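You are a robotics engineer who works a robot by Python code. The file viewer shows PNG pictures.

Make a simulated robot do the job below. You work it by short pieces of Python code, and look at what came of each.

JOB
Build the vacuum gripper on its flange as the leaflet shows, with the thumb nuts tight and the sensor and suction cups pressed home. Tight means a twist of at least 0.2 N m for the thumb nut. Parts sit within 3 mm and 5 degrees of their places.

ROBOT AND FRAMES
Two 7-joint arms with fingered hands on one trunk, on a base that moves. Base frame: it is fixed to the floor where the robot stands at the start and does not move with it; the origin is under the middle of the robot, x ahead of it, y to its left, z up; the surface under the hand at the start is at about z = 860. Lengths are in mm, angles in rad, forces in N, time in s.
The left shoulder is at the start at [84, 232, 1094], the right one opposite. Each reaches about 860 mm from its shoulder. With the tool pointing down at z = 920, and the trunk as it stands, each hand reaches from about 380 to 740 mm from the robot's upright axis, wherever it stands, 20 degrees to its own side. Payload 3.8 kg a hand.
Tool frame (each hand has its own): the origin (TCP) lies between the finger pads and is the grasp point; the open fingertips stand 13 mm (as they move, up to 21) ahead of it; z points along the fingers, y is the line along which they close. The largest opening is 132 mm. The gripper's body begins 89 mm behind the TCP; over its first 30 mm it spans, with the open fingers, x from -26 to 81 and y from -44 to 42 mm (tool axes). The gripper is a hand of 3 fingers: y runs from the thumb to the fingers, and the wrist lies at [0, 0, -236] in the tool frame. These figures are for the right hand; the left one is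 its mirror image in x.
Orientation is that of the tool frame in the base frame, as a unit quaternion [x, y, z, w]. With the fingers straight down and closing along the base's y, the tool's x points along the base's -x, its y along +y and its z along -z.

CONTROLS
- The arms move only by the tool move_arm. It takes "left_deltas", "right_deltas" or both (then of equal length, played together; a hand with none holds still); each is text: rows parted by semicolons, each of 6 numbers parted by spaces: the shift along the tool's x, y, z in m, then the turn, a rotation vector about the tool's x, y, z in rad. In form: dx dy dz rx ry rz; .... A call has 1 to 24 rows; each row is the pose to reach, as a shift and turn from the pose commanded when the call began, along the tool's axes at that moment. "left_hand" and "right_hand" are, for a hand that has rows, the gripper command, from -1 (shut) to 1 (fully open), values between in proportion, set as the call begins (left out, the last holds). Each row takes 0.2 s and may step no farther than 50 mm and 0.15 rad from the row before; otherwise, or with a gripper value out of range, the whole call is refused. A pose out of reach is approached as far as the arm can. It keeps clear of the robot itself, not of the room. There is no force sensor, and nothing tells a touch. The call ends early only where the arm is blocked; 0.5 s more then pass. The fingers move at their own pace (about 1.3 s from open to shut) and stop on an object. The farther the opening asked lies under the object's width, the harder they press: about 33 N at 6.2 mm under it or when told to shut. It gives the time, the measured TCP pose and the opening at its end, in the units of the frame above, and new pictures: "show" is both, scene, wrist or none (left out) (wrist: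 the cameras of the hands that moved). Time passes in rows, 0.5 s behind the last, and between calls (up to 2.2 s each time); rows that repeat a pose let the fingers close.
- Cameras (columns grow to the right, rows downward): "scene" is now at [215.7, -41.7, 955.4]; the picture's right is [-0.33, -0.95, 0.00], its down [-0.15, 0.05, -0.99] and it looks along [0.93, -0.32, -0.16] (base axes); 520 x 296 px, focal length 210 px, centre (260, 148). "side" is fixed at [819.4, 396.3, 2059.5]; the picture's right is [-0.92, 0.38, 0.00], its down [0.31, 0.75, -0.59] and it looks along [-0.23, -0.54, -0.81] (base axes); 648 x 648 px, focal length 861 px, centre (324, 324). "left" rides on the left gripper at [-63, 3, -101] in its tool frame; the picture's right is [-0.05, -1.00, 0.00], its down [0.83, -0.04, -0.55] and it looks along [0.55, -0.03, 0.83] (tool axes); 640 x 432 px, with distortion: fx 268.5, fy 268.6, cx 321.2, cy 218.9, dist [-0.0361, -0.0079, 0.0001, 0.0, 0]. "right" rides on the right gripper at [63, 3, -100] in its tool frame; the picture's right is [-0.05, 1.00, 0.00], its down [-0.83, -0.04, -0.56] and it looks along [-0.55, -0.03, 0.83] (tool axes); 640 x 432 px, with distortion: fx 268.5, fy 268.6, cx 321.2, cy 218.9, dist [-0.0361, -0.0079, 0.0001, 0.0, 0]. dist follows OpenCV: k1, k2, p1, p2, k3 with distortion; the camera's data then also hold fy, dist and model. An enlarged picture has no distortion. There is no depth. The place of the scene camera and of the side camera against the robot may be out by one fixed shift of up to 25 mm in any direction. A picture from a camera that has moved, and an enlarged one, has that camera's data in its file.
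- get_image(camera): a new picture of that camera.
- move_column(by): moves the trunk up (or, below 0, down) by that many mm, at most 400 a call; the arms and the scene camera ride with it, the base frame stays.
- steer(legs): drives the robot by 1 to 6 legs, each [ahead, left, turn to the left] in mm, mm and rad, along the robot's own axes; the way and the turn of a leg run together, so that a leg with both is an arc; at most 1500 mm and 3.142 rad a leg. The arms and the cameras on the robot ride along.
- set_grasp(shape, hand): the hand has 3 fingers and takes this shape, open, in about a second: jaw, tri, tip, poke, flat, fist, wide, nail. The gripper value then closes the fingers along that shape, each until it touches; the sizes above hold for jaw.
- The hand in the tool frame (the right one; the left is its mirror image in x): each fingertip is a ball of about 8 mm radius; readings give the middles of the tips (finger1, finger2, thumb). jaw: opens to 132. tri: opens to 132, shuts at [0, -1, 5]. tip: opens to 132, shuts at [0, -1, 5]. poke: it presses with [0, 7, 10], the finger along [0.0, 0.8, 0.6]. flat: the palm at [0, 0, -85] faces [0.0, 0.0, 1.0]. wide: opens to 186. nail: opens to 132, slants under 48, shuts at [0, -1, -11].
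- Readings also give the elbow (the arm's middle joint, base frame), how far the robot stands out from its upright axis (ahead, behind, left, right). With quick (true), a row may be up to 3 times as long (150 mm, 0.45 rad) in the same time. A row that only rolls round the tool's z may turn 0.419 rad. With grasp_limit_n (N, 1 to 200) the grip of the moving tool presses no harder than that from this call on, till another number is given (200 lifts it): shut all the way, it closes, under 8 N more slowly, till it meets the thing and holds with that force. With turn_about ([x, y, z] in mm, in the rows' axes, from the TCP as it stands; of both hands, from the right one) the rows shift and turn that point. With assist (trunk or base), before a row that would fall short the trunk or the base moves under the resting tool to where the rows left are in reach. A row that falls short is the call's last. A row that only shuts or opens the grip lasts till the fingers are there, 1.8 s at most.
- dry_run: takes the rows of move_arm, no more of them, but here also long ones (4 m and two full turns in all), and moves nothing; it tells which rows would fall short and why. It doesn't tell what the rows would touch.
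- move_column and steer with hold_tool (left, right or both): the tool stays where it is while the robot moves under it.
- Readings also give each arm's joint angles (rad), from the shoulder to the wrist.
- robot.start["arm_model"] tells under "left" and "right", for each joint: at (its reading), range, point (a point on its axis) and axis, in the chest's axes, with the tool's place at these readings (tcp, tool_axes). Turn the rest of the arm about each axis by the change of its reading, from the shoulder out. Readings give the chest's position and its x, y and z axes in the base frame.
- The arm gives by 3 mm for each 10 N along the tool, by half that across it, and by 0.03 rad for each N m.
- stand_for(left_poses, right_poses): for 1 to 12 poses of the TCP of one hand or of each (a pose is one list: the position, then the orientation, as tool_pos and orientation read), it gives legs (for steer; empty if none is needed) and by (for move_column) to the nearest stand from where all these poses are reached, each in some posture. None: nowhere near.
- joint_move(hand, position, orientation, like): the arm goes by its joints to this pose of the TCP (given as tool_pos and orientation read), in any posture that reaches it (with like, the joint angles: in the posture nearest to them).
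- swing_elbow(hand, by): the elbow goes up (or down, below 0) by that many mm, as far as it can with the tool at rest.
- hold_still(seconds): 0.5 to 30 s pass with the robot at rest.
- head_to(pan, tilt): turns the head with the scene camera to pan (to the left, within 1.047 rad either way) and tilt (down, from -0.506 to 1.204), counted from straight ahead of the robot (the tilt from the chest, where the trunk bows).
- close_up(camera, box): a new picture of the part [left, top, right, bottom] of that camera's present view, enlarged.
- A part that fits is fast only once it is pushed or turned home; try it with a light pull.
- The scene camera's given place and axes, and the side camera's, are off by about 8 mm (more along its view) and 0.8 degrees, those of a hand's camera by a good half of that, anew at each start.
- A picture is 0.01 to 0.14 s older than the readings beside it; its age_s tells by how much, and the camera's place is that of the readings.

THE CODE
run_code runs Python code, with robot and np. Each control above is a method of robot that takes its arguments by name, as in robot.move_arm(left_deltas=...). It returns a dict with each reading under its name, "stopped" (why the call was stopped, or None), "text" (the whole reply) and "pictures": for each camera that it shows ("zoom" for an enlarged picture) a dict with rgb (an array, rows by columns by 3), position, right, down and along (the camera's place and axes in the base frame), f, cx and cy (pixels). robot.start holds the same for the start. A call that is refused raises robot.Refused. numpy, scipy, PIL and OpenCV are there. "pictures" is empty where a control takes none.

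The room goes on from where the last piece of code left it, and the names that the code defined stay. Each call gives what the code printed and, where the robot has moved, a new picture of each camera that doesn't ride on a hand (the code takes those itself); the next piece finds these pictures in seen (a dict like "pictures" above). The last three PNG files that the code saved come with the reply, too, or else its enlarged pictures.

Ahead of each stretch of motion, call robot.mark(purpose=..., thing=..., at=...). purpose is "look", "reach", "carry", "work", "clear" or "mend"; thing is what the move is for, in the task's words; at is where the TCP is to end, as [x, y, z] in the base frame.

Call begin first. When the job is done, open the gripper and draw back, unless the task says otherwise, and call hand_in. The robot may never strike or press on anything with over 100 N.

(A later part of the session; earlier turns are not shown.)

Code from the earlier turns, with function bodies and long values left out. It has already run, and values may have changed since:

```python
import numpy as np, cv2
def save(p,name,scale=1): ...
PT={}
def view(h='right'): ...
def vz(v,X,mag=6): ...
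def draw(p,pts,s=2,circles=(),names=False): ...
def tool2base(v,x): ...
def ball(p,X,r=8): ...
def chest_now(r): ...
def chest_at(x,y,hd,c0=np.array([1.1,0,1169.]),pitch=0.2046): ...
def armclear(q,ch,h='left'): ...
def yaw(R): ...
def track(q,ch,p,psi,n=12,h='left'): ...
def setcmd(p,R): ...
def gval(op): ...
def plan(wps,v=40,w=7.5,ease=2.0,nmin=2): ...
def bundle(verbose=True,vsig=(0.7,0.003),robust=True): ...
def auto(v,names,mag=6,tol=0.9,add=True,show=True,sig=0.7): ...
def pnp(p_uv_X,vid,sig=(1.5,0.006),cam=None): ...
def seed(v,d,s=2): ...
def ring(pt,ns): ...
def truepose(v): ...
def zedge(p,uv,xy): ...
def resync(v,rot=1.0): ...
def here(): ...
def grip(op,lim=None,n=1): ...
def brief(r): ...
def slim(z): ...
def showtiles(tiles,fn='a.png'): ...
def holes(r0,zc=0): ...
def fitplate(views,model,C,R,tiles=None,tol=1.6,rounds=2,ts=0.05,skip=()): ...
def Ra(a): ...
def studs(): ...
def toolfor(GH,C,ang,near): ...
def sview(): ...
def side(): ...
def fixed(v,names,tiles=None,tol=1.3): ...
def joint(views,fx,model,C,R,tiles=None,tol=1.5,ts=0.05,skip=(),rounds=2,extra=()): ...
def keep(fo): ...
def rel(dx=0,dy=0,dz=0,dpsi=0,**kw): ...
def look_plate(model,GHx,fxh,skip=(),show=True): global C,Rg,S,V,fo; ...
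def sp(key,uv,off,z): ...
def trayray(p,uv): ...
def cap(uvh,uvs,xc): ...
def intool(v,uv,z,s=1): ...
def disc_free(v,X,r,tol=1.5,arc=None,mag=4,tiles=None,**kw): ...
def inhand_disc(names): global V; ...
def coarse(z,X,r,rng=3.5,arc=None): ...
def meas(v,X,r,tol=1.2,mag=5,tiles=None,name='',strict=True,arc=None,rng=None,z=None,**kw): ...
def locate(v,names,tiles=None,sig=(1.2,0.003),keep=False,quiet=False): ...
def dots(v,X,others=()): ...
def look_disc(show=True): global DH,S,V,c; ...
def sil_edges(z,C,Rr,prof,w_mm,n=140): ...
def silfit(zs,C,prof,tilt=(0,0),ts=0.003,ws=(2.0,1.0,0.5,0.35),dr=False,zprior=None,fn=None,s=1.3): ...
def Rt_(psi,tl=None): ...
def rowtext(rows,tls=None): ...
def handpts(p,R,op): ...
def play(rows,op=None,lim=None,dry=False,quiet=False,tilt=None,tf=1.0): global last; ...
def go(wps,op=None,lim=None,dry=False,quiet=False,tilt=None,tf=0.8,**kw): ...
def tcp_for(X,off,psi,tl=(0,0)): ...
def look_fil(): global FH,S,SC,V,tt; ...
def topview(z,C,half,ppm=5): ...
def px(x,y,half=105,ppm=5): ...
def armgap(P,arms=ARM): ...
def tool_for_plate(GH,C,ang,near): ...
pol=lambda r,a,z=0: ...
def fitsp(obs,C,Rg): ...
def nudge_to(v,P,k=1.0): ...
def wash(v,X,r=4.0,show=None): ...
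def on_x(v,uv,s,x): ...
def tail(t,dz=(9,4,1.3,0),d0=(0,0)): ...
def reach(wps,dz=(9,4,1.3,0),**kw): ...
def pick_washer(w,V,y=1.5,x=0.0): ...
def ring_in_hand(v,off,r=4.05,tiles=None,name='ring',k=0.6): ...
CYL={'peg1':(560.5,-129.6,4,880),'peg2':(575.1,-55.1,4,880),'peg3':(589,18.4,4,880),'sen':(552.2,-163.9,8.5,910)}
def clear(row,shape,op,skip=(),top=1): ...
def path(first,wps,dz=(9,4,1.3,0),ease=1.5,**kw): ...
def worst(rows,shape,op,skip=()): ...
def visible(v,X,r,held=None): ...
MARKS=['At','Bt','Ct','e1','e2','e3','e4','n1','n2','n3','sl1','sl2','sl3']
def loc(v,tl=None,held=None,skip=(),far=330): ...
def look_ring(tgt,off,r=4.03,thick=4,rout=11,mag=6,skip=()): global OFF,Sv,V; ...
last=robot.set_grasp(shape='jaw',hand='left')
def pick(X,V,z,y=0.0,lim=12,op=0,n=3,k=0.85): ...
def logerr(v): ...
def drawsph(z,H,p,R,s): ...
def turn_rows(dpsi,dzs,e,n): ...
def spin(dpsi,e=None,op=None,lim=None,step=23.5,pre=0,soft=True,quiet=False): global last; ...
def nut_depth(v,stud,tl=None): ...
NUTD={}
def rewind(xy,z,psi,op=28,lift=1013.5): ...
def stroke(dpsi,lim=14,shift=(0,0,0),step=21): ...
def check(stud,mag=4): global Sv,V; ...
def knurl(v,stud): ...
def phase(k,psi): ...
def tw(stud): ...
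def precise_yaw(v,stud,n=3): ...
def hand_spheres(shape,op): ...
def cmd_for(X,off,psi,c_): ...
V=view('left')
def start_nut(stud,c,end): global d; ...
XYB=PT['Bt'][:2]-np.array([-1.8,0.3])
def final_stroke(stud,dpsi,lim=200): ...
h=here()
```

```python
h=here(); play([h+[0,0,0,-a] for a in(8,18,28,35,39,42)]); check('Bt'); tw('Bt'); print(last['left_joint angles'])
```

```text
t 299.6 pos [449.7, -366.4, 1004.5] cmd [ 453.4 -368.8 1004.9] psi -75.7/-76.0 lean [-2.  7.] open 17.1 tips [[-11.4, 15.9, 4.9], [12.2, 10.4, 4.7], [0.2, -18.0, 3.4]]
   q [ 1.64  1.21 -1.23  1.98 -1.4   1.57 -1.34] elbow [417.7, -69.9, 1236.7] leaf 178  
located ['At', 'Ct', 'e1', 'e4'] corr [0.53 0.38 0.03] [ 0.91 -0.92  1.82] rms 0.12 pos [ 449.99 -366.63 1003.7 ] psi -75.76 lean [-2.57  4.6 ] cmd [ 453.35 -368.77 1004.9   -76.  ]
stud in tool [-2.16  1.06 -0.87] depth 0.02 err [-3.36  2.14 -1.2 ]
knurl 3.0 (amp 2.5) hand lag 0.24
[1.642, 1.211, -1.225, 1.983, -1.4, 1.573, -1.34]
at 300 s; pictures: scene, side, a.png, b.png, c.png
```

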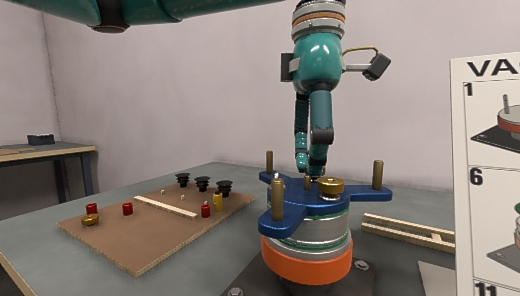

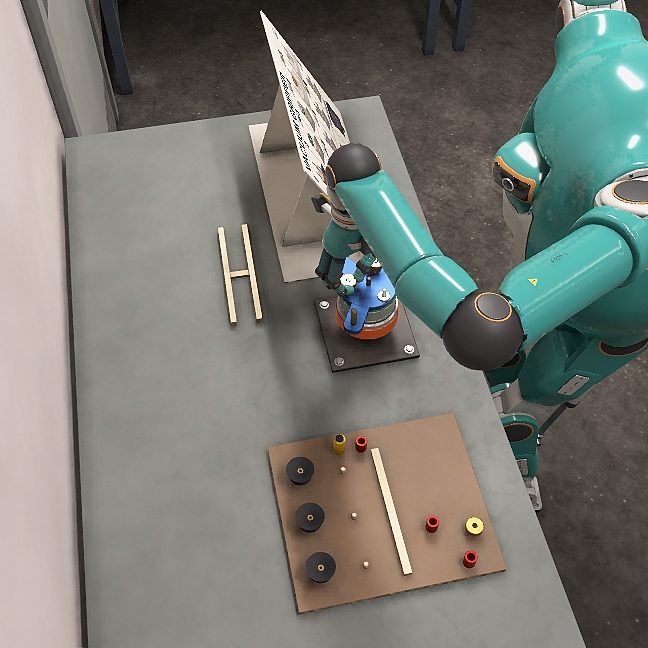

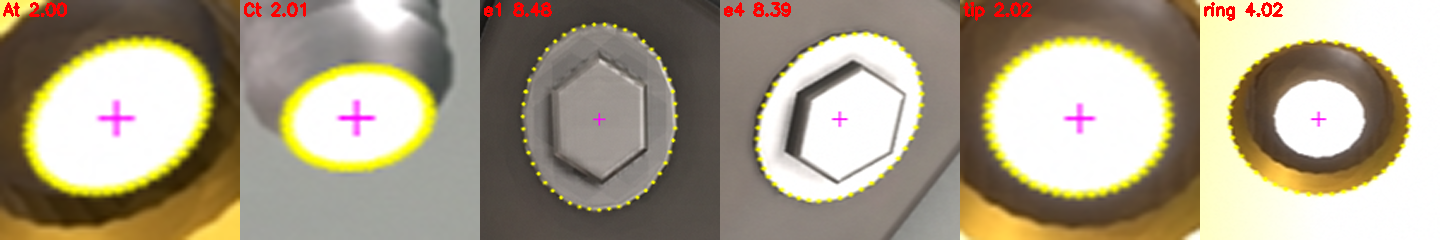

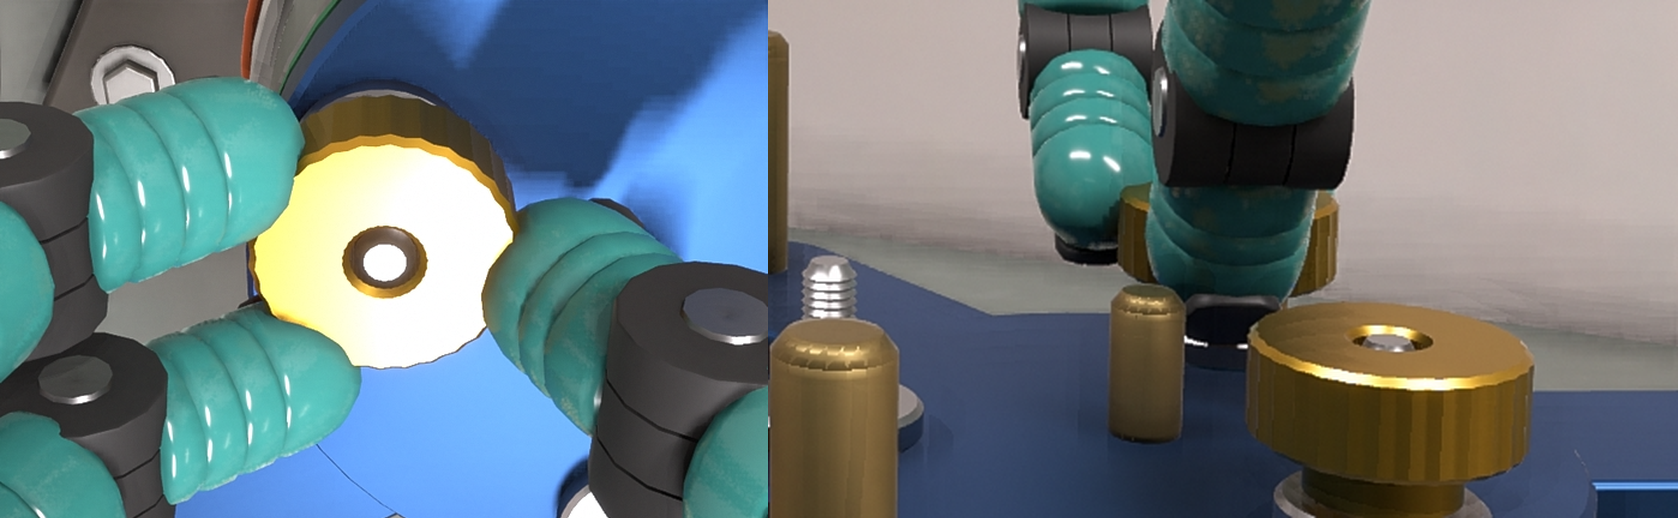

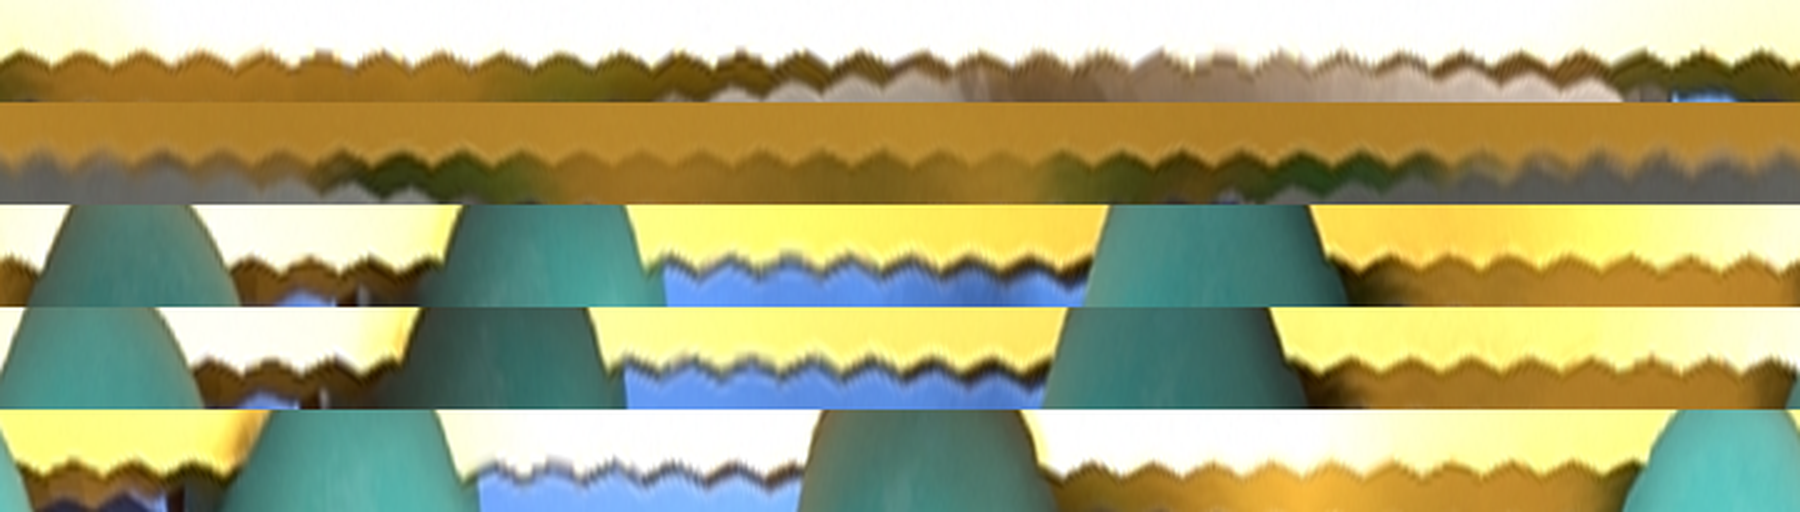

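```python
h=here(); play([h+[0,0,0,-a] for a in(2.5,5,7)]); check('Bt'); tw('Bt'); print(last['left_joint angles'])
```

```text
t 300.5 pos [450.0, -366.2, 1004.6] cmd [ 453.4 -368.8 1004.9] psi -82.9/-83.0 lean [-3.  8.] open 16.6 tips [[-11.4, 15.9, 4.9], [12.2, 10.4, 4.7], [0.2, -18.0, 3.4]]
   q [ 1.64  1.21 -1.22  1.98 -1.4   1.58 -1.46] elbow [418.3, -70.4, 1236.1] leaf 178  
located ['At', 'Ct', 'e1', 'e4'] corr [0.61 0.75 0.57] [ 0.75 -1.36 -0.31] rms 0.08 pos [ 450.25 -366.38 1003.85] psi -82.88 lean [-3.11  6.36] cmd [ 453.35 -368.77 1004.9   -83.  ]
stud in tool [-2.23  1.03 -0.72] depth -0.00 err [-3.1   2.39 -1.05]
knurl 8.3 (amp 2.4) hand lag 0.12
[1.635, 1.208, -1.216, 1.981, -1.401, 1.58, -1.464]
at 301 s; pictures: scene, side, a.png, b.png, c.png
```

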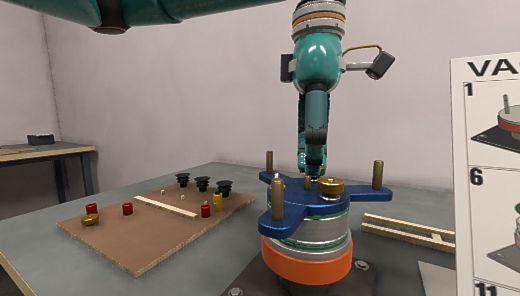

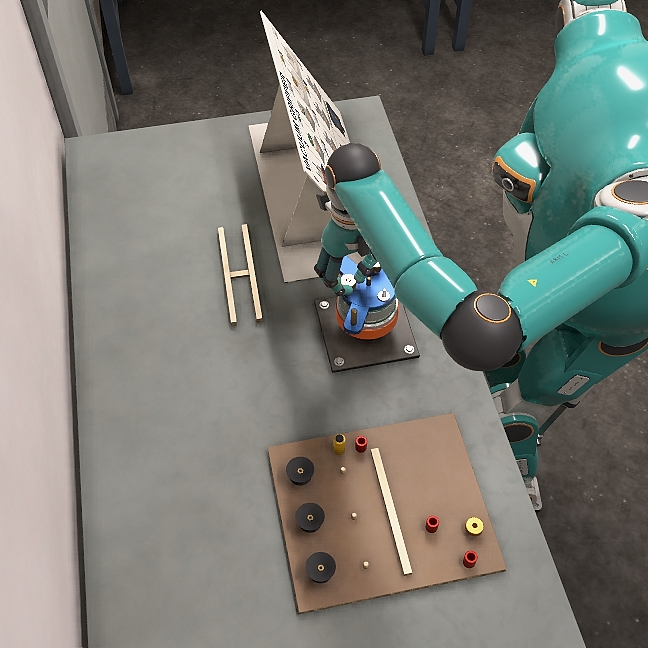

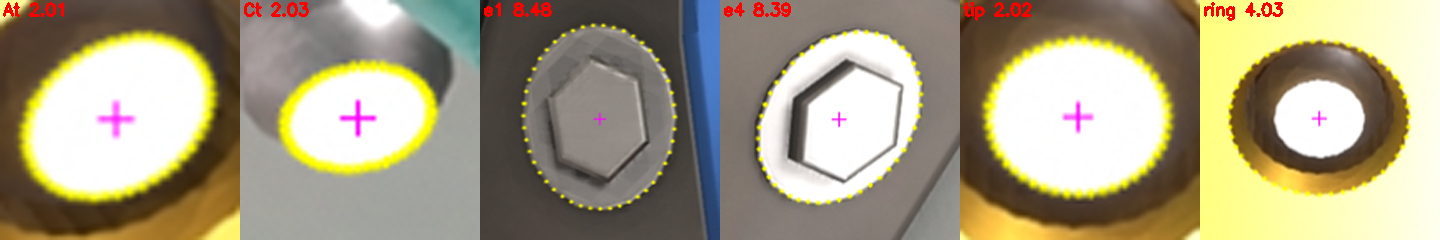

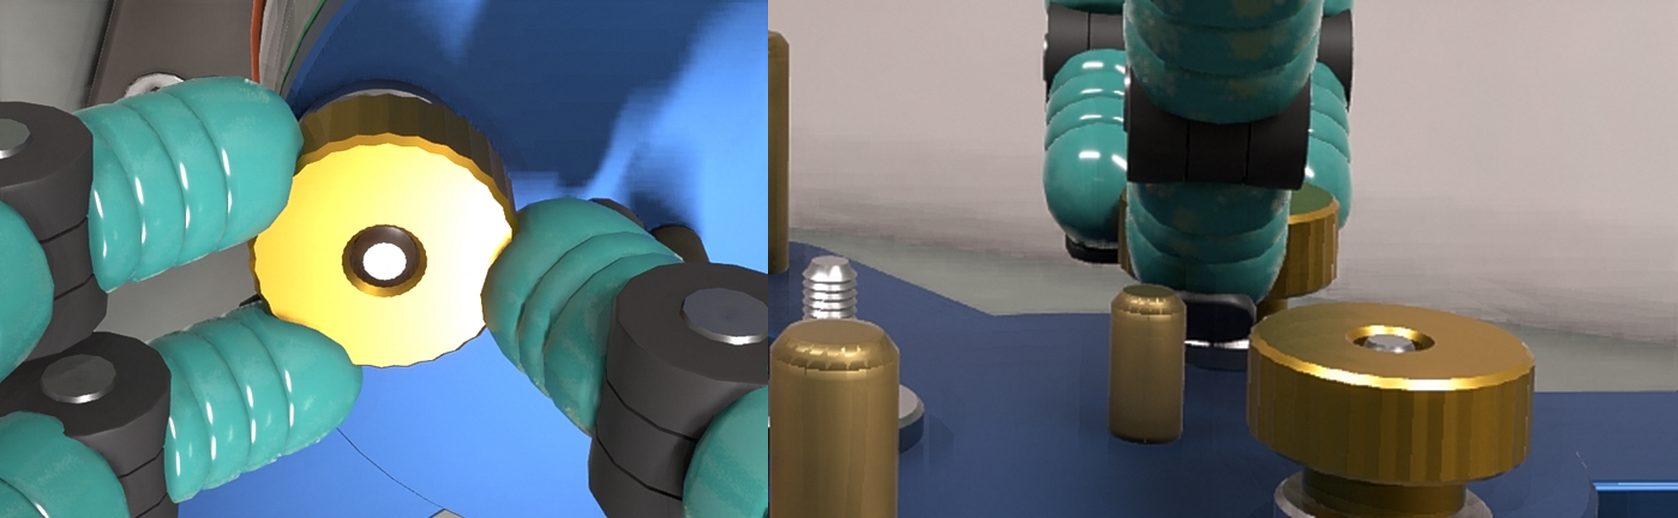

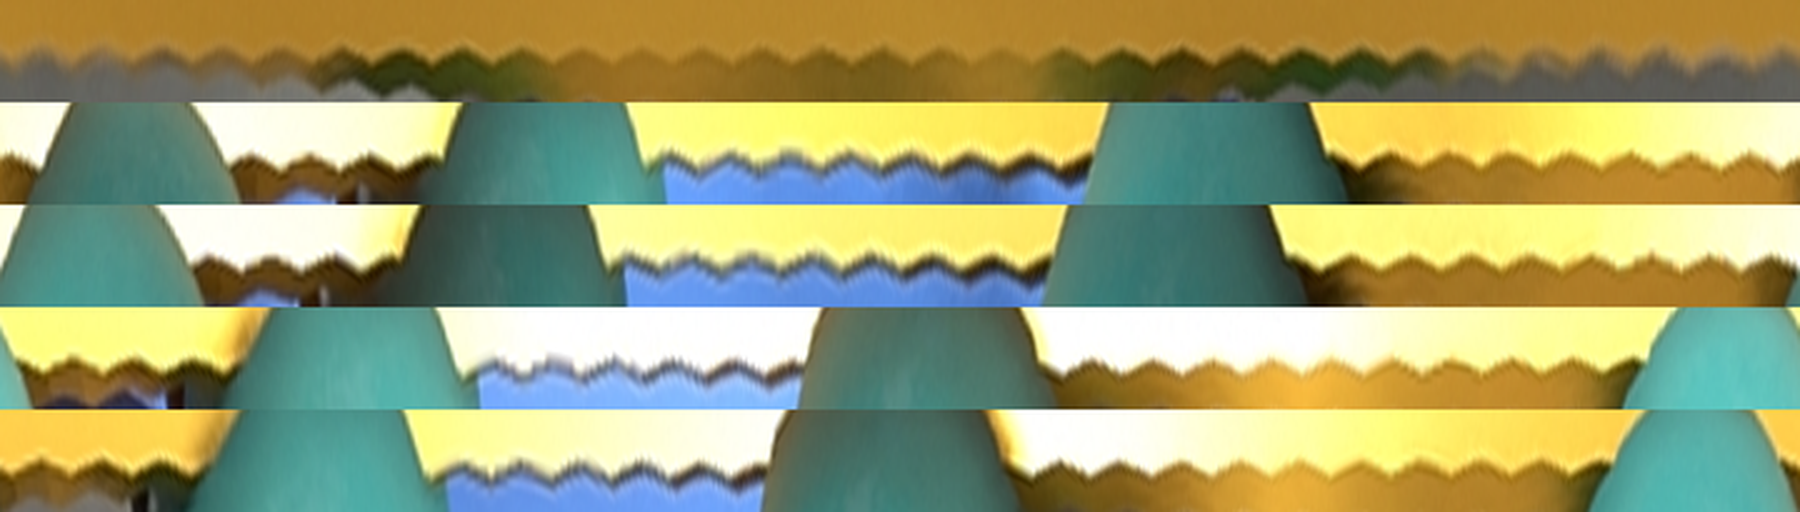

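```python
y0=precise_yaw(V,'Bt',1)
robot.mark(purpose='clear',thing='thumb nut',at=[453,-365,1040])
grip(23,n=1); check('Bt'); tw('Bt'); print(last['left_joint angles'])
y1=precise_yaw(V,'Bt',1); print('spring back %.2f deg = %.2f N m'%(y0[0]-y1[0],np.radians(y0[0]-y1[0])/0.03))
print('nut A depth from here %.2f'%nut_depth(V,'At'))
```

```text
t 301.6 pos [452.5, -369.0, 1005.9] cmd [ 453.4 -368.8 1004.9] psi -83.2/-83.0 lean [-1.  1.] open 23.1 tips [[-11.9, 18.5, 5.9], [11.9, 14.6, 3.5], [0.0, -22.9, 2.7]]
   q [ 1.64  1.2  -1.22  1.98 -1.4   1.58 -1.47] elbow [416.4, -70.1, 1237.3] leaf 177  
located ['At', 'Ct', 'e1', 'e4'] corr [ 0.12  0.52 -0.4 ] [0.88 0.06 0.09] rms 0.08 pos [ 451.71 -368.44 1003.99] psi -83.34 lean [-2.12  2.31] cmd [ 453.35 -368.77 1004.9   -83.  ]
stud in tool [-0.01 -0.16 -0.56] depth 0.01 err [-1.64  0.33 -0.91]
knurl 8.9 (amp 2.3) hand lag -0.34
[1.637, 1.204, -1.216, 1.976, -1.403, 1.576, -1.473]
spring back 0.46 deg = 0.27 N m
nut A depth from here 0.09
at 302 s; pictures: scene, side, a.png, b.png, c.png
```

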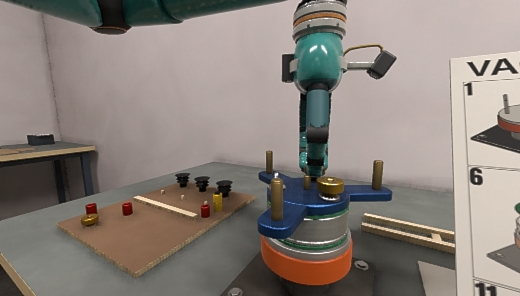

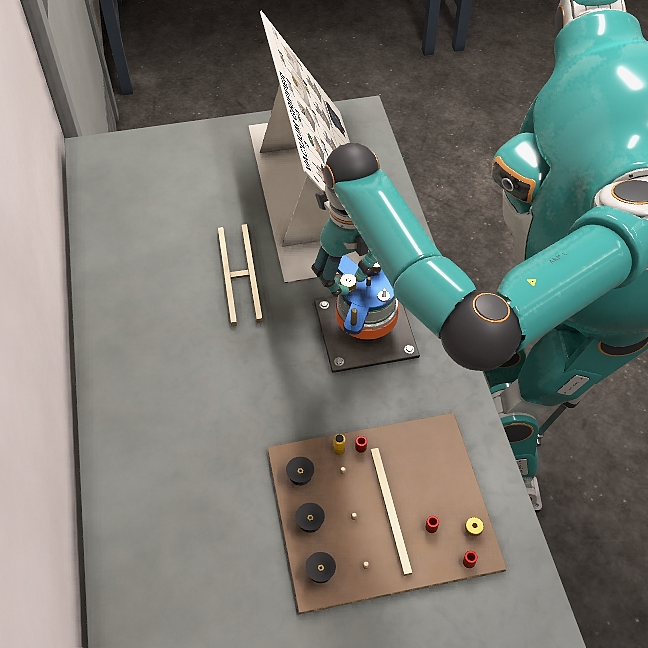

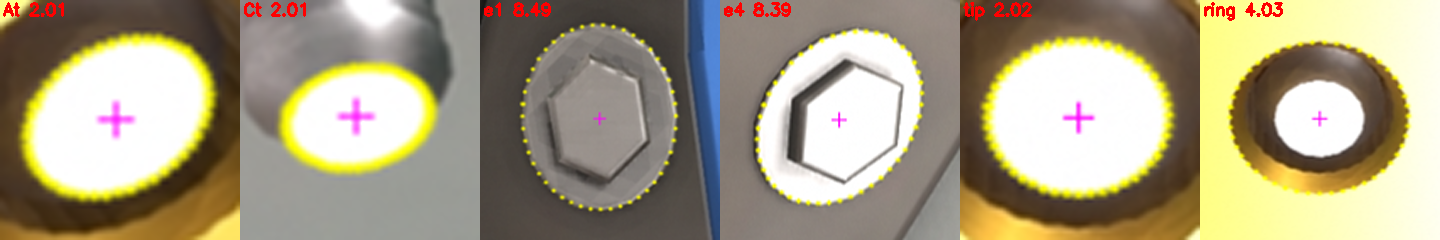

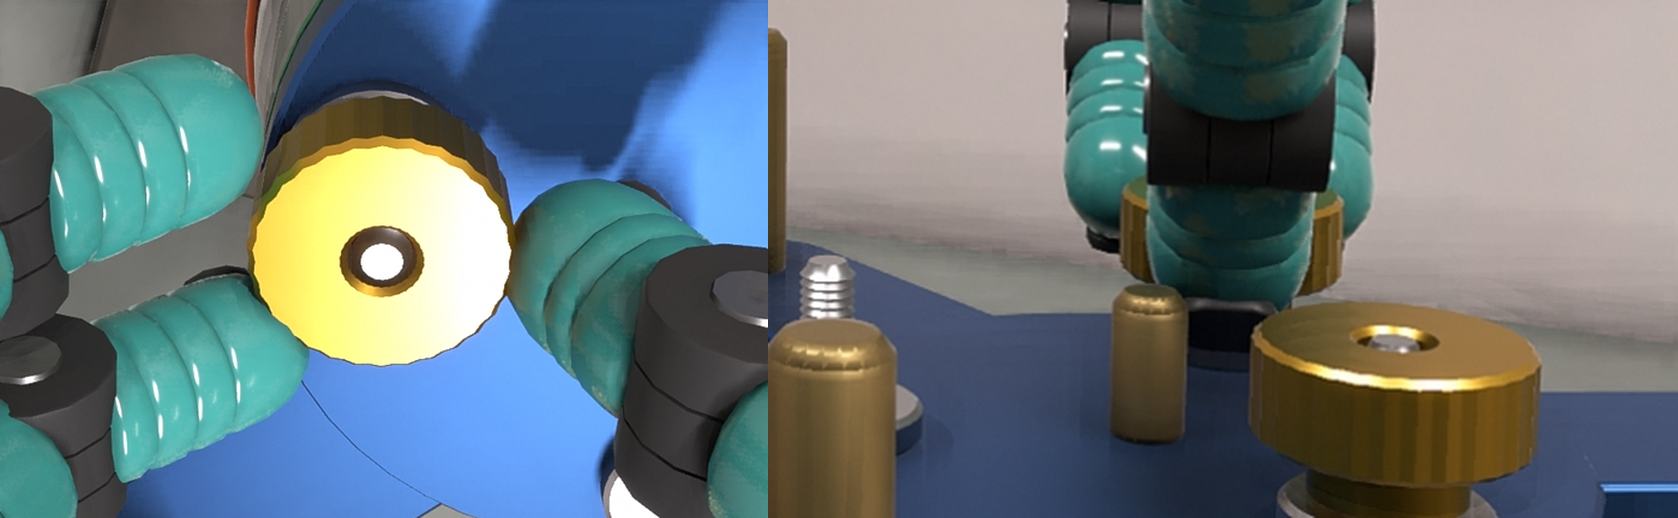

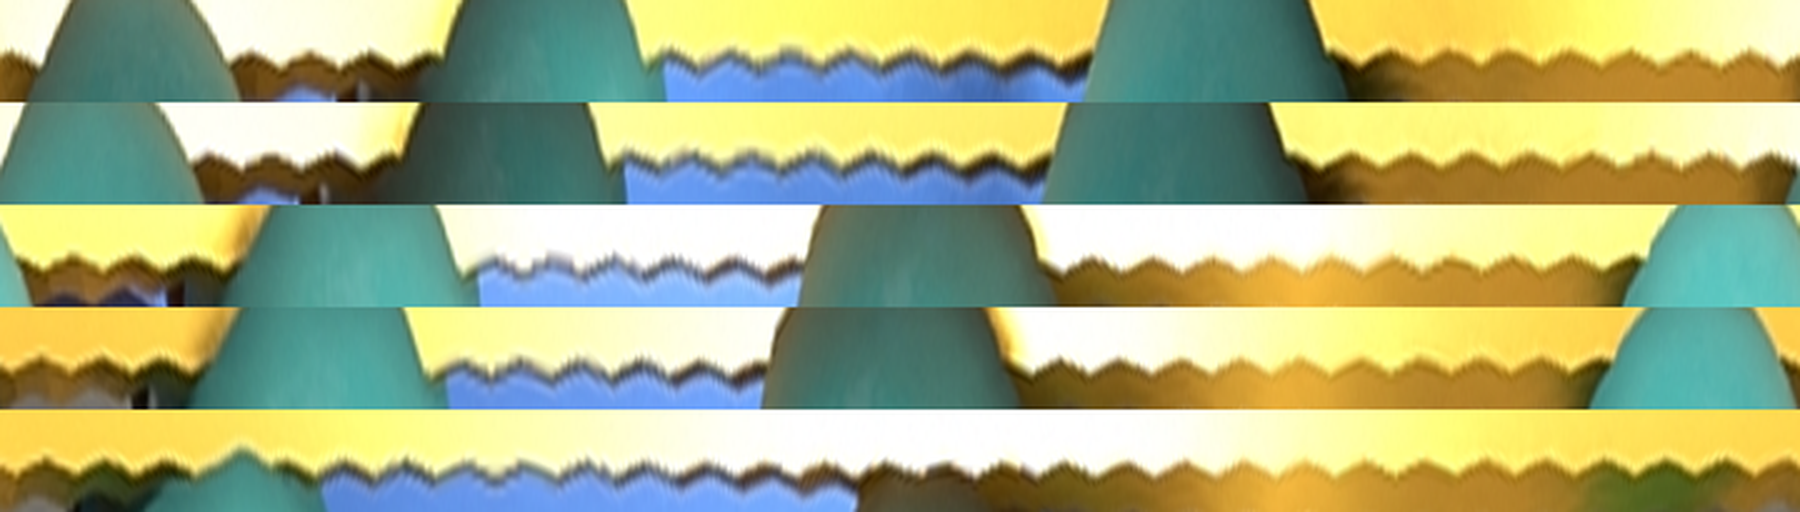

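```python
import inspect
print(CYL); print(MARKS.keys() if hasattr(MARKS,'keys') else MARKS); print({k:np.round(v,2) for k,v in PT.items()})
V=view('left'); save(V['rgb'] if isinstance(V,dict) and 'rgb' in V else V,'a.png')
```

```text
{'peg1': (560.5, -129.6, 4, 880), 'peg2': (575.1, -55.1, 4, 880), 'peg3': (589, 18.4, 4, 880), 'sen': (552.2, -163.9, 8.5, 910), 'cup1': (np.float64(625.1370602906463), np.float64(-140.2977493333539), 21, 905.5), 'cup2': (np.float64(639.0637385576581), np.float64(-66.56567570620817), 21, 905.5), 'cup3': (np.float64(652.9932532905747), np.float64(6.945945693360387), 21, 905.5), 'sl1': (np.float64(519.354024146185), np.float64(-155.1167555042153), 8.8, 892.2), 'sl2': (np.float64(477.00930593143477), np.float64(2.5689241219807353), 8.8, 892.2), 'sl3': (np.float64(451.28732558136255), np.float64(69.8104646285255), 8.8, 892.2), 'n3': (np.float64(422.6702642837739), np.float64(29.136237635515613), 13.7, 886.3), 'strip0': (np.float64(502.0), np.float64(-142.0), 5.7, 877), 'strip1': (np.float64(502.7755102040816), np.float64(-138.0204081632653), 5.7, 877), 'strip2': (np.float64(503.55102040816325), np.float64(-134.0408163265306), 5.7, 877), 'strip3': (np.float64(504.3265306122449), np.float64(-130.0612244897959), 5.7, 877), 'strip4': (np.float64(505.1020408163265), np.float64(-126.08163265306122), 5.7, 877), 'strip5': (np.float64(505.8775510204082), np.float64(-122.10204081632654), 5.7, 877), 'strip6': (np.float64(506.6530612244898), np.float64(-118.12244897959184), 5.7, 877), 'strip7': (np.float64(507.42857142857144), np.float64(-114.14285714285714), 5.7, 877), 'strip8': (np.float64(508.2040816326531), np.float64(-110.16326530612245), 5.7, 877), 'strip9': (np.float64(508.9795918367347), np.float64(-106.18367346938776), 5.7, 877), 'strip10': (np.float64(509.7551020408163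), np.float64(-102.20408163265307), 5.7, 877), 'strip11': (np.float64(510.53061224489795), np.float64(-98.22448979591837), 5.7, 877), 'strip12': (np.float64(511.3061224489796), np.float64(-94.24489795918367), 5.7, 877), 'strip13': (np.float64(512.0816326530612), np.float64(-90.26530612244899), 5.7, 877), 'strip14': (np.float64(512.8571428571429), np.float64(-86.28571428571429), 5.7, 877), 'strip15': (np.float64(513.6326530612245), np.float64(-82.30612244897961), 5.7, 877), 'strip16': (np.float64(514.4081632653061), np.float64(-78.32653061224491), 5.7, 877), 'strip17': (np.float64(515.1836734693877), np.float64(-74.34693877551021), 5.7, 877), 'strip18': (np.float64(515.9591836734694), np.float64(-70.36734693877551), 5.7, 877), 'strip19': (np.float64(516.734693877551), np.float64(-66.38775510204081), 5.7, 877), 'strip20': (np.float64(517.5102040816327), np.float64(-62.40816326530613), 5.7, 877), 'strip21': (np.float64(518.2857142857143), np.float64(-58.42857142857143), 5.7, 877), 'strip22': (np.float64(519.0612244897959), np.float64(-54.448979591836746), 5.7, 877), 'strip23': (np.float64(519.8367346938776), np.float64(-50.46938775510205), 5.7, 877), 'strip24': (np.float64(520.6122448979592), np.float64(-46.48979591836735), 5.7, 877), 'strip25': (np.float64(521.3877551020408), np.float64(-42.51020408163265), 5.7, 877), 'strip26': (np.float64(522.1632653061224), np.float64(-38.53061224489798), 5.7, 877), 'strip27': (np.float64(522.9387755102041), np.float64(-34.55102040816328), 5.7, 877), 'strip28': (np.float64(523.7142857142857), np.float64(-30.571428571428584), 5.7, 877), 'strip29': (np.float64(524.4897959183673), np.float64(-26.591836734693885), 5.7, 877), 'strip30': (np.float64(525.2653061224489), np.float64(-22.6122448979592), 5.7, 877), 'strip31': (np.float64(526.0408163265306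), np.float64(-18.632653061224502), 5.7, 877), 'strip32': (np.float64(526.8163265306123), np.float64(-14.653061224489804), 5.7, 877), 'strip33': (np.float64(527.5918367346939), np.float64(-10.67346938775512), 5.7, 877), 'strip34': (np.float64(528.3673469387755), np.float64(-6.693877551020421), 5.7, 877), 'strip35': (np.float64(529.1428571428571), np.float64(-2.7142857142857224), 5.7, 877), 'strip36': (np.float64(529.9183673469388), np.float64(1.2653061224489761), 5.7, 877), 'strip37': (np.float64(530.6938775510204), np.float64(5.244897959183675), 5.7, 877), 'strip38': (np.float64(531.469387755102), np.float64(9.224489795918373), 5.7, 877), 'strip39': (np.float64(532.2448979591836), np.float64(13.204081632653043), 5.7, 877), 'strip40': (np.float64(533.0204081632653), np.float64(17.18367346938774), 5.7, 877), 'strip41': (np.float64(533.795918367347), np.float64(21.16326530612244), 5.7, 877), 'strip42': (np.float64(534.5714285714286), np.float64(25.14285714285714), 5.7, 877), 'strip43': (np.float64(535.3469387755102), np.float64(29.122448979591837), 5.7, 877), 'strip44': (np.float64(536.1224489795918), np.float64(33.10204081632651), 5.7, 877), 'strip45': (np.float64(536.8979591836735), np.float64(37.081632653061206), 5.7, 877), 'strip46': (np.float64(537.6734693877551), np.float64(41.061224489795904), 5.7, 877), 'strip47': (np.float64(538.4489795918367), np.float64(45.0408163265306), 5.7, 877), 'strip48': (np.float64(539.2244897959183), np.float64(49.0204081632653), 5.7, 877), 'strip49': (np.float64(540.0), np.float64(53.0), 5.7, 877), 'Pa': (np.float64(339.1074341187458), np.float64(-347.65983305981104), 5, 1017.6), 'Pb': (np.float64(444.05771883364304), np.float64(-438.1332420718628), 5, 1017.6), 'Pc': (np.float64(469.9348470476112), np.float64(-302.0069248683262), 5, 1017.6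), 'At': (np.float64(395.9482542125985), np.float64(-387.8718243884378), 13.2, 1004.8), 'Bt': (np.float64(451.5510200609501), np.float64(-368.4716249225326), 3, 1004.6), 'Ct': (np.float64(406.94341086824977), np.float64(-330.01680897228687), 3, 1004.6), 'P0': (np.float64(417.7), np.float64(-362.6), 4, 1001)}
['At', 'Bt', 'Ct', 'e1', 'e2', 'e3', 'e4', 'n3', 'sl1', 'sl2', 'sl3']
{'At': array([ 395.95, -387.87, 1004.55]), 'Ab': array([ 395.96, -387.89,  939.46]), 'Bt': array([ 451.55, -368.47, 1004.55]), 'Bb': array([ 451.57, -368.48,  939.47]), 'Ct': array([ 406.94, -330.02, 1004.55]), 'Cb': array([ 406.96, -330.03,  939.46]), 'b1': array([ 466.2 , -432.19,  872.92]), 'b2': array([ 488.56, -314.41,  872.92]), 'b3': array([ 370.44, -292.03,  872.93]), 'b4': array([ 348.04, -409.82,  872.92]), 'g1a': array([ 557.96, -491.38,  877.45]), 'g1b': array([ 601.32, -531.23,  877.44]), 'g1c': array([ 614.16, -473.76,  877.44]), 'g1': array([ 591.15, -498.82,  877.44]), 'g2a': array([ 531.82, -608.49,  877.45]), 'g2b': array([ 575.16, -648.36,  877.44]), 'g2c': array([ 588.01, -590.88,  877.44]), 'g2': array([ 565.  , -615.95,  877.44]), 'ma': array([ 692.04, -524.91,  889.48]), 'mb': array([ 750.1 , -534.75,  889.49]), 'mc': array([ 729.58, -479.55,  889.49]), 'm': array([ 723.91, -513.07,  889.48]), 'pa': array([ 704.06, -328.6 ,  904.19]), 'pb': array([ 815.96, -410.16,  904.19]), 'pc': array([ 830.91, -272.46,  904.18]), 'p0': array([ 783.77, -337.1 ,  887.21]), 'ha': array([ 763.77, -364.53,  871.58]), 'hb': array([ 817.64, -340.72,  871.58]), 'hc': array([ 770.1 , -305.98,  871.58]), 'sen': array([ 552.2 , -163.92,  909.75]), 'sl1': array([ 519.35, -155.12,  892.  ]), 'cup1': array([ 625.14, -140.3 ,  905.19]), 'fil': array([ 578.88, -120.38,  885.51]), 'peg2': array([575.1 , -55.11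, 879.85]), 'w1': array([ 379.89, -142.64,  874.04]), 'w2': array([382.21, -96.87, 874.04]), 'n1': array([ 451.14, -109.81,  886.08]), 'n2': array([471.36, -39.53, 886.07]), 'cup2': array([639.06, -66.57, 905.2 ]), 'cup3': array([652.99,   6.95, 905.2 ]), 'w3': array([570.78, -30.55, 874.02]), 'peg3': array([588.95,  18.38, 879.84]), 'val': array([570.39,  46.68, 878.08]), 'sl2': array([477.01,   2.57, 892.  ]), 'sl3': array([451.29,  69.81, 892.  ]), 'n3': array([422.67,  29.14, 886.07]), 'e1': array([ 465.99, -432.37,  870.01]), 'e2': array([ 488.39, -314.45,  870.01]), 'e3': array([ 370.55, -292.17,  870.  ]), 'e4': array([ 348.15, -409.89,  870.01]), 'F': array([ 418.81, -362.31,  939.55]), 'bore': array([ 418.95, -361.53,  971.3 ]), 'body': array([ 418.82, -361.15,  971.4 ]), 'Pa': array([ 339.11, -347.66, 1017.6 ]), 'Pb': array([ 444.06, -438.13, 1017.6 ]), 'Pc': array([ 469.93, -302.01, 1017.6 ]), 'P0': array([ 417.7, -362.6, 1001. ])}
at 302 s; pictures: a.png
```

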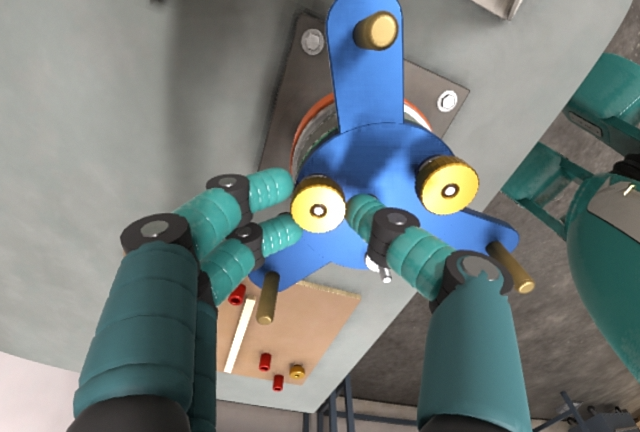

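```python
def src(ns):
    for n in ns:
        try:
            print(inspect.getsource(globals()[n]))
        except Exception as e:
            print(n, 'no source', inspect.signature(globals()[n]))
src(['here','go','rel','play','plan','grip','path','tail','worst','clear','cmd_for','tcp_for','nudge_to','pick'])
save(V['rgb'][:40,:40],'a.png')
```

```text
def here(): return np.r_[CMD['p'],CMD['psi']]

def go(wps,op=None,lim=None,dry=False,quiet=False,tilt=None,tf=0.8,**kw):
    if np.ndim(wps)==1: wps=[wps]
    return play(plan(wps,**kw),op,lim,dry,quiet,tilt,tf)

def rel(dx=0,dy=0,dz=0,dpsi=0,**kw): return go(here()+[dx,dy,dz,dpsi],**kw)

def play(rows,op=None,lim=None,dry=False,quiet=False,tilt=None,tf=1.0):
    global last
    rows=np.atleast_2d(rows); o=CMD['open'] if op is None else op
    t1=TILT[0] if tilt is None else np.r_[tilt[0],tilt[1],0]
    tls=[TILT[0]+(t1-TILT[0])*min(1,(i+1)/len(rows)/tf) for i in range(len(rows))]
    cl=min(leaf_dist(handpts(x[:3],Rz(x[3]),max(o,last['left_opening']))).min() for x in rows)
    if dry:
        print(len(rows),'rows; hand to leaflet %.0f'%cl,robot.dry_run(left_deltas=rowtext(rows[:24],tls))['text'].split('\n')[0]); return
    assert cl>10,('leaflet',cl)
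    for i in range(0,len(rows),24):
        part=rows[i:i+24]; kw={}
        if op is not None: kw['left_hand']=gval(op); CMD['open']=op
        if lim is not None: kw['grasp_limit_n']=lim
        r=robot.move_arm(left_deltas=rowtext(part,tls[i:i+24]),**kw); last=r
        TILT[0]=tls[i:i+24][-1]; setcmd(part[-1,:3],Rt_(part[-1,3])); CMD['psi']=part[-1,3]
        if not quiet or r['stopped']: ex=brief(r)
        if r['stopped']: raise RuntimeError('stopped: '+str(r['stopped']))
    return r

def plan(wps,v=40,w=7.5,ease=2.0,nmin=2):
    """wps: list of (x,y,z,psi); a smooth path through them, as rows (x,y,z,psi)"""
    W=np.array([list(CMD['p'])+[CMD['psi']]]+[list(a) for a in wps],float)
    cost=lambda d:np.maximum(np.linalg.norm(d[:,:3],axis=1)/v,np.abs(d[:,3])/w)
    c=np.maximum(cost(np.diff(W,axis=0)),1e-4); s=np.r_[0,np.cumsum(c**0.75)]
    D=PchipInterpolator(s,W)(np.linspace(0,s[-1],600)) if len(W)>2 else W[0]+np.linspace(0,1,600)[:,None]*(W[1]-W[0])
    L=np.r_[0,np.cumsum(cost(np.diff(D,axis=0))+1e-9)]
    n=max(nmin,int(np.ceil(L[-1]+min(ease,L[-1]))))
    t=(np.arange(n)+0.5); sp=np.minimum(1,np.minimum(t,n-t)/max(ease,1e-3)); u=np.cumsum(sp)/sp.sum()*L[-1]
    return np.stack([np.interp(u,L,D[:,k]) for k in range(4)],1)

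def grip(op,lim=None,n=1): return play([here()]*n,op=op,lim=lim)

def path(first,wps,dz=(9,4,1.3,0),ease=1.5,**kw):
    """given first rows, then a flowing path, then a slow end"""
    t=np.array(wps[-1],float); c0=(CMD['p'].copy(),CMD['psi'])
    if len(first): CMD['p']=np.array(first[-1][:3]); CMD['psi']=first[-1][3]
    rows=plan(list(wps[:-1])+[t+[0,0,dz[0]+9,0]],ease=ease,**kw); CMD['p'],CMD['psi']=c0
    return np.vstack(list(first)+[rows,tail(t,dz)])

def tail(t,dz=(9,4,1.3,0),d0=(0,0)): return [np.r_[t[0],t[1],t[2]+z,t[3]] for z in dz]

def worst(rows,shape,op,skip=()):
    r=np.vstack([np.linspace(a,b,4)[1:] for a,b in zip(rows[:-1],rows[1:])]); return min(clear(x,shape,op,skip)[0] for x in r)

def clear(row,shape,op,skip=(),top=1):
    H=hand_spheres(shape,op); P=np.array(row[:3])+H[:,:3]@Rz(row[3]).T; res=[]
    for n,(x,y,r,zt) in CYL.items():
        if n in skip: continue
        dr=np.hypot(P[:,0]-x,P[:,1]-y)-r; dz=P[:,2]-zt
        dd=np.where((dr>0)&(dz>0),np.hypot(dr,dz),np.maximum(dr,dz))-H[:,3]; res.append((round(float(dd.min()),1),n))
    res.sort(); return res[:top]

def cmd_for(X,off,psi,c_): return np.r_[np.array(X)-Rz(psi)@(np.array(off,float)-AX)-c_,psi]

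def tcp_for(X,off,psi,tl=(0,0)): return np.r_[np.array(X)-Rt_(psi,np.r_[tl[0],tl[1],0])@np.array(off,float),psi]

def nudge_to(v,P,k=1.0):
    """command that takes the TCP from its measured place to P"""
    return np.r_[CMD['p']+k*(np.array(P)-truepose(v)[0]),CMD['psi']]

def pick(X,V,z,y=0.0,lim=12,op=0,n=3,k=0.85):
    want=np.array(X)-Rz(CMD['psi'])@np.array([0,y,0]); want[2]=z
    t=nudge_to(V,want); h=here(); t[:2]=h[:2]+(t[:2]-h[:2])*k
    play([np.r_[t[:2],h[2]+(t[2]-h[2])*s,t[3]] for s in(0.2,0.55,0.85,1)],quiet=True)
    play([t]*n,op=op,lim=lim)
at 302 s; pictures: a.png
```

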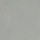

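```python
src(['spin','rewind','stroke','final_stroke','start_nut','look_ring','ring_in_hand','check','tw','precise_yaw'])
save(V['rgb'][:40,:40],'a.png')
```

```text
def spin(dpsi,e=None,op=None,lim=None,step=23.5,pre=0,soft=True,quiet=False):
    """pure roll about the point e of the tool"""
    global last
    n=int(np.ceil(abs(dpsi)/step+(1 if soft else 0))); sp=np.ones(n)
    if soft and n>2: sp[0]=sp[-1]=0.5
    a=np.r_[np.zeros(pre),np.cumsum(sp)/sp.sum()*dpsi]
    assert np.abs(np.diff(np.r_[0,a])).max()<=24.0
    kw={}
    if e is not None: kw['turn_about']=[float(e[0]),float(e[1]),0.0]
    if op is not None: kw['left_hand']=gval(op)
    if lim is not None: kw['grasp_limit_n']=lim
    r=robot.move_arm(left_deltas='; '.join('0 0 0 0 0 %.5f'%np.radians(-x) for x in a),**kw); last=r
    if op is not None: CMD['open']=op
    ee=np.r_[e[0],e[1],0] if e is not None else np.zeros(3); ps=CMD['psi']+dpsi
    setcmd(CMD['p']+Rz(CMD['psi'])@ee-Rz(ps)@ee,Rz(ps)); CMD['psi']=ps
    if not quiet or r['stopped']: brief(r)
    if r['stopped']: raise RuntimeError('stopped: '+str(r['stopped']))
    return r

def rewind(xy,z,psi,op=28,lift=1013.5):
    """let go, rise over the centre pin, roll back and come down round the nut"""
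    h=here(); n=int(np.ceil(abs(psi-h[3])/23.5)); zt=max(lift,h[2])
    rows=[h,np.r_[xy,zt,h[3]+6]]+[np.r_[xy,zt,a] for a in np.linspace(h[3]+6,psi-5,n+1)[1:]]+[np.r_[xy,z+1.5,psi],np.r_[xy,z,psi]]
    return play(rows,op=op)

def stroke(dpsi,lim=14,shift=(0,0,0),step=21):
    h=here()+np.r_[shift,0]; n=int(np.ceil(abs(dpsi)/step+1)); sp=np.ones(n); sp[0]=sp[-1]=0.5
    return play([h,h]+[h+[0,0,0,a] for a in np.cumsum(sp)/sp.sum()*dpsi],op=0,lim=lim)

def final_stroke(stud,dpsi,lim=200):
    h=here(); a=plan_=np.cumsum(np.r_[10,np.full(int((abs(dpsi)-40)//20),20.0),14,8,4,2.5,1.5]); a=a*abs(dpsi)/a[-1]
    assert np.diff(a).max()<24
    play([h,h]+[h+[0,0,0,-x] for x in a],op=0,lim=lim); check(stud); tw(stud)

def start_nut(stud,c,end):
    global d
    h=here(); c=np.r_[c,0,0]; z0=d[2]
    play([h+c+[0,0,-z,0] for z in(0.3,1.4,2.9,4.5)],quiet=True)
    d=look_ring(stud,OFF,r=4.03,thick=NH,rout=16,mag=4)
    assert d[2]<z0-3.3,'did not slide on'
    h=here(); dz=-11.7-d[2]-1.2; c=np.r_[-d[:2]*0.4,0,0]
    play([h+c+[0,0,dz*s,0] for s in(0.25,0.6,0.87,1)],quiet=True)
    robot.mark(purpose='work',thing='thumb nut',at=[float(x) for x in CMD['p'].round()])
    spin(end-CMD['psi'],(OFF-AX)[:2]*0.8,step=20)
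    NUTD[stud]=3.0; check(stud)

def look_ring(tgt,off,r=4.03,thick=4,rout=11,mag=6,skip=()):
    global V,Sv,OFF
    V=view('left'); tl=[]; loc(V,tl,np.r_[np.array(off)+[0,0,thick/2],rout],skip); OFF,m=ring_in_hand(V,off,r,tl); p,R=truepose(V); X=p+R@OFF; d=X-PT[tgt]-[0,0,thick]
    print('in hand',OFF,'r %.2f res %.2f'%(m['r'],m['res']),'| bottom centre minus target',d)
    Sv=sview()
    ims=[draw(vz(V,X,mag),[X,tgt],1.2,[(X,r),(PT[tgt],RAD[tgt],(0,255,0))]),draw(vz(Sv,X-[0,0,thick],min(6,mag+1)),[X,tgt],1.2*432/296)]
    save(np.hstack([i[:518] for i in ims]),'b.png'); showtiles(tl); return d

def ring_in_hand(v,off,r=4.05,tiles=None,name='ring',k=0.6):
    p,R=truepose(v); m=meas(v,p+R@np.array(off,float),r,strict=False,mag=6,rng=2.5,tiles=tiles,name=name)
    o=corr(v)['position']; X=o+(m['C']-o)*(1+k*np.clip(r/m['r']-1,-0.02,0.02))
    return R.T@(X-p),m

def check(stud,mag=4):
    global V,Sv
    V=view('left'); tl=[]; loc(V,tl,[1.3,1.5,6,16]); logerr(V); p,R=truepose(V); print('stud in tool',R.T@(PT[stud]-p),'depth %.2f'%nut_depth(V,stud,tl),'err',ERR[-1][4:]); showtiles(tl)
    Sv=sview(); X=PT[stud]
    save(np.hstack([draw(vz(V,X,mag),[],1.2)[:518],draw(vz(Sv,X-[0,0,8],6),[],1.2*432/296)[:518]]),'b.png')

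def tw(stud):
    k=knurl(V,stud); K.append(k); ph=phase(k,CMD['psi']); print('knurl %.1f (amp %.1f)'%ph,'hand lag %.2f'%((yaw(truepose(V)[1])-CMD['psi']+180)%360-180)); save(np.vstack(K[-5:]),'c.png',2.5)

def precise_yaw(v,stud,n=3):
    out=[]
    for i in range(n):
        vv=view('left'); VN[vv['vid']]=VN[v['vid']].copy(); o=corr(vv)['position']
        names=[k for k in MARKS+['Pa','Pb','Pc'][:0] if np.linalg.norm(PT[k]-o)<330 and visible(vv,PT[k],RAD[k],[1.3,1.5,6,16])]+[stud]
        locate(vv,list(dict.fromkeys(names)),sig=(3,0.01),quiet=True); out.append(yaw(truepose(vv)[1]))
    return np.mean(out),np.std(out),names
at 302 s; pictures: a.png
```

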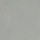

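```python
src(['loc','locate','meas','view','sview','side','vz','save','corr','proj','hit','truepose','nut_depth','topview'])
print(MARKS)
save(V['rgb'][:40,:40],'a.png')
```

```text
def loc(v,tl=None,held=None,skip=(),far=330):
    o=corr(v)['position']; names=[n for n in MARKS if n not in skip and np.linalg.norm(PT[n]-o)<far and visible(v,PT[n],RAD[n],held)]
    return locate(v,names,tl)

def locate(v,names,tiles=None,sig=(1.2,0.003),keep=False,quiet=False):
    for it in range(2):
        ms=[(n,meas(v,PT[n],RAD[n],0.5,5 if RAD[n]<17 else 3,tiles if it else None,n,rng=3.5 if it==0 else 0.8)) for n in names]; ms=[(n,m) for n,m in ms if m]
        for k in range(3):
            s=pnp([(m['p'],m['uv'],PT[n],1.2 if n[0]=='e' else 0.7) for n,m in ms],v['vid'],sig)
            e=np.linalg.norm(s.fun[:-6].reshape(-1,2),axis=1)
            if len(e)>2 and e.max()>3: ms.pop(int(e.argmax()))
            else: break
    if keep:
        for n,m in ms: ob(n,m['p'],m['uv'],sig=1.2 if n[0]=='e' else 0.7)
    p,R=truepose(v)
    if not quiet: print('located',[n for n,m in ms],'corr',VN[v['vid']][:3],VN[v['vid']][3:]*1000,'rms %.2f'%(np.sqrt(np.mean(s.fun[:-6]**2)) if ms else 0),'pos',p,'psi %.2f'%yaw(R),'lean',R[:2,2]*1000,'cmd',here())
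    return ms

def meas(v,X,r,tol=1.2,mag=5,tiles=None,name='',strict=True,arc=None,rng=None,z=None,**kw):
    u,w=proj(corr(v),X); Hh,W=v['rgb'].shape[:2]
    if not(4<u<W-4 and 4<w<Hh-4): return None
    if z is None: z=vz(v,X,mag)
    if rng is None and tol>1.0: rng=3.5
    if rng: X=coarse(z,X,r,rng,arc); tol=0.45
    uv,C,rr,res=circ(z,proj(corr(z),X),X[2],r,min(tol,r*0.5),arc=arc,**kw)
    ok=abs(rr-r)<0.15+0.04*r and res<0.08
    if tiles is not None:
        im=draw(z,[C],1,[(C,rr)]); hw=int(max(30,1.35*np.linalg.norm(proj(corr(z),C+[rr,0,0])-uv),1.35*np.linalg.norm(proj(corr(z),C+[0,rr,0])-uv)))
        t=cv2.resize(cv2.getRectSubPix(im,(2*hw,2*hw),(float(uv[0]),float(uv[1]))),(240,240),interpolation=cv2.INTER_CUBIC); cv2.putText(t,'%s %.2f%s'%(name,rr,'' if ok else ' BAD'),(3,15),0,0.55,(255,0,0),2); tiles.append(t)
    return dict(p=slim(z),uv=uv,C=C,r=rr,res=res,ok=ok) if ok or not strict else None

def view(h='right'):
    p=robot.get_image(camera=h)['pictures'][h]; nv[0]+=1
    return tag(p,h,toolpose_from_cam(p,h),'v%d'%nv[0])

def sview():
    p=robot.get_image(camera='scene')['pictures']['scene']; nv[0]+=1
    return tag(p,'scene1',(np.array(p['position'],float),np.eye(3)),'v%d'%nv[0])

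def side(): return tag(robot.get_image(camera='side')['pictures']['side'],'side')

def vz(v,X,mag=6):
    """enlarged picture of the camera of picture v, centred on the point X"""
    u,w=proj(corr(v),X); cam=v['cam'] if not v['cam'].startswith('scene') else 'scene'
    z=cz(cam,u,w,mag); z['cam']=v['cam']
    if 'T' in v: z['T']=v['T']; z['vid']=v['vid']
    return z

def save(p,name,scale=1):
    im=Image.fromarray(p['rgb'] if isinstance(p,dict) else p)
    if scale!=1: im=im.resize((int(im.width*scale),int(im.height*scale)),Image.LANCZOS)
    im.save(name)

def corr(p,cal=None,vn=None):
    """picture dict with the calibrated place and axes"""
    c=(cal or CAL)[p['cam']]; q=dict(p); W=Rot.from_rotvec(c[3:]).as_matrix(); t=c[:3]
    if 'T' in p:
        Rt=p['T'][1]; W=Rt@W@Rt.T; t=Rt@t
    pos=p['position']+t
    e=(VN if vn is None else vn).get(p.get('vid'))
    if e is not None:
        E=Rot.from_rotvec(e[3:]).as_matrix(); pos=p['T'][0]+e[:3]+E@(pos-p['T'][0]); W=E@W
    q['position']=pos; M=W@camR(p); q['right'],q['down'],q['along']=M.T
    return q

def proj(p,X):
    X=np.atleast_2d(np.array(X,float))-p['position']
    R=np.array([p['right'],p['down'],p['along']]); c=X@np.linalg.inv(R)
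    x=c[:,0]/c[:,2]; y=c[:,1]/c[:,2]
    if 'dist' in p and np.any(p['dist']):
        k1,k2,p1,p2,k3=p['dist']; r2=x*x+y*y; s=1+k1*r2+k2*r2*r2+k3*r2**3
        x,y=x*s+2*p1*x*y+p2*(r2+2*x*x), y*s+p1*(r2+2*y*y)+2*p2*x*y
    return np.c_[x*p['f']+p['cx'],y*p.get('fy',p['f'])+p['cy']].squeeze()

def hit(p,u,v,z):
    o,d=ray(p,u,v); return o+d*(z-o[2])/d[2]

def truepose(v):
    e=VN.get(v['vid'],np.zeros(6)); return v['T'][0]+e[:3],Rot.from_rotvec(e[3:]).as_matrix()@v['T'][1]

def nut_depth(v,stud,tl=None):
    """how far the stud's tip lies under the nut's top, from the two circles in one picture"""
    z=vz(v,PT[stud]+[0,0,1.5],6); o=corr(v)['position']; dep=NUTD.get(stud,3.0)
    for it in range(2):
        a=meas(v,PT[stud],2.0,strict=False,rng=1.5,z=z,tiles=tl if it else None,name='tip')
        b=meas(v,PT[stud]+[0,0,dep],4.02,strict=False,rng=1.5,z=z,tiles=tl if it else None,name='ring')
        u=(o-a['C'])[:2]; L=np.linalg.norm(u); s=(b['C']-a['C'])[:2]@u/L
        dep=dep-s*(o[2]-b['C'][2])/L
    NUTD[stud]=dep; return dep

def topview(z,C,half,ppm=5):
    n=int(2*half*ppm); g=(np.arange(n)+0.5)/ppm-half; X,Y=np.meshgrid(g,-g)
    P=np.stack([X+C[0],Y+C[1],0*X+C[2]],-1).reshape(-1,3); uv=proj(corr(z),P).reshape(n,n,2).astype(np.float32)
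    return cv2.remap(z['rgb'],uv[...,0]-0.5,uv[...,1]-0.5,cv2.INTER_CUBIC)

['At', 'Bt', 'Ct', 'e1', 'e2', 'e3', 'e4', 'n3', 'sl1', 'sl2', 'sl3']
at 302 s; pictures: a.png
```

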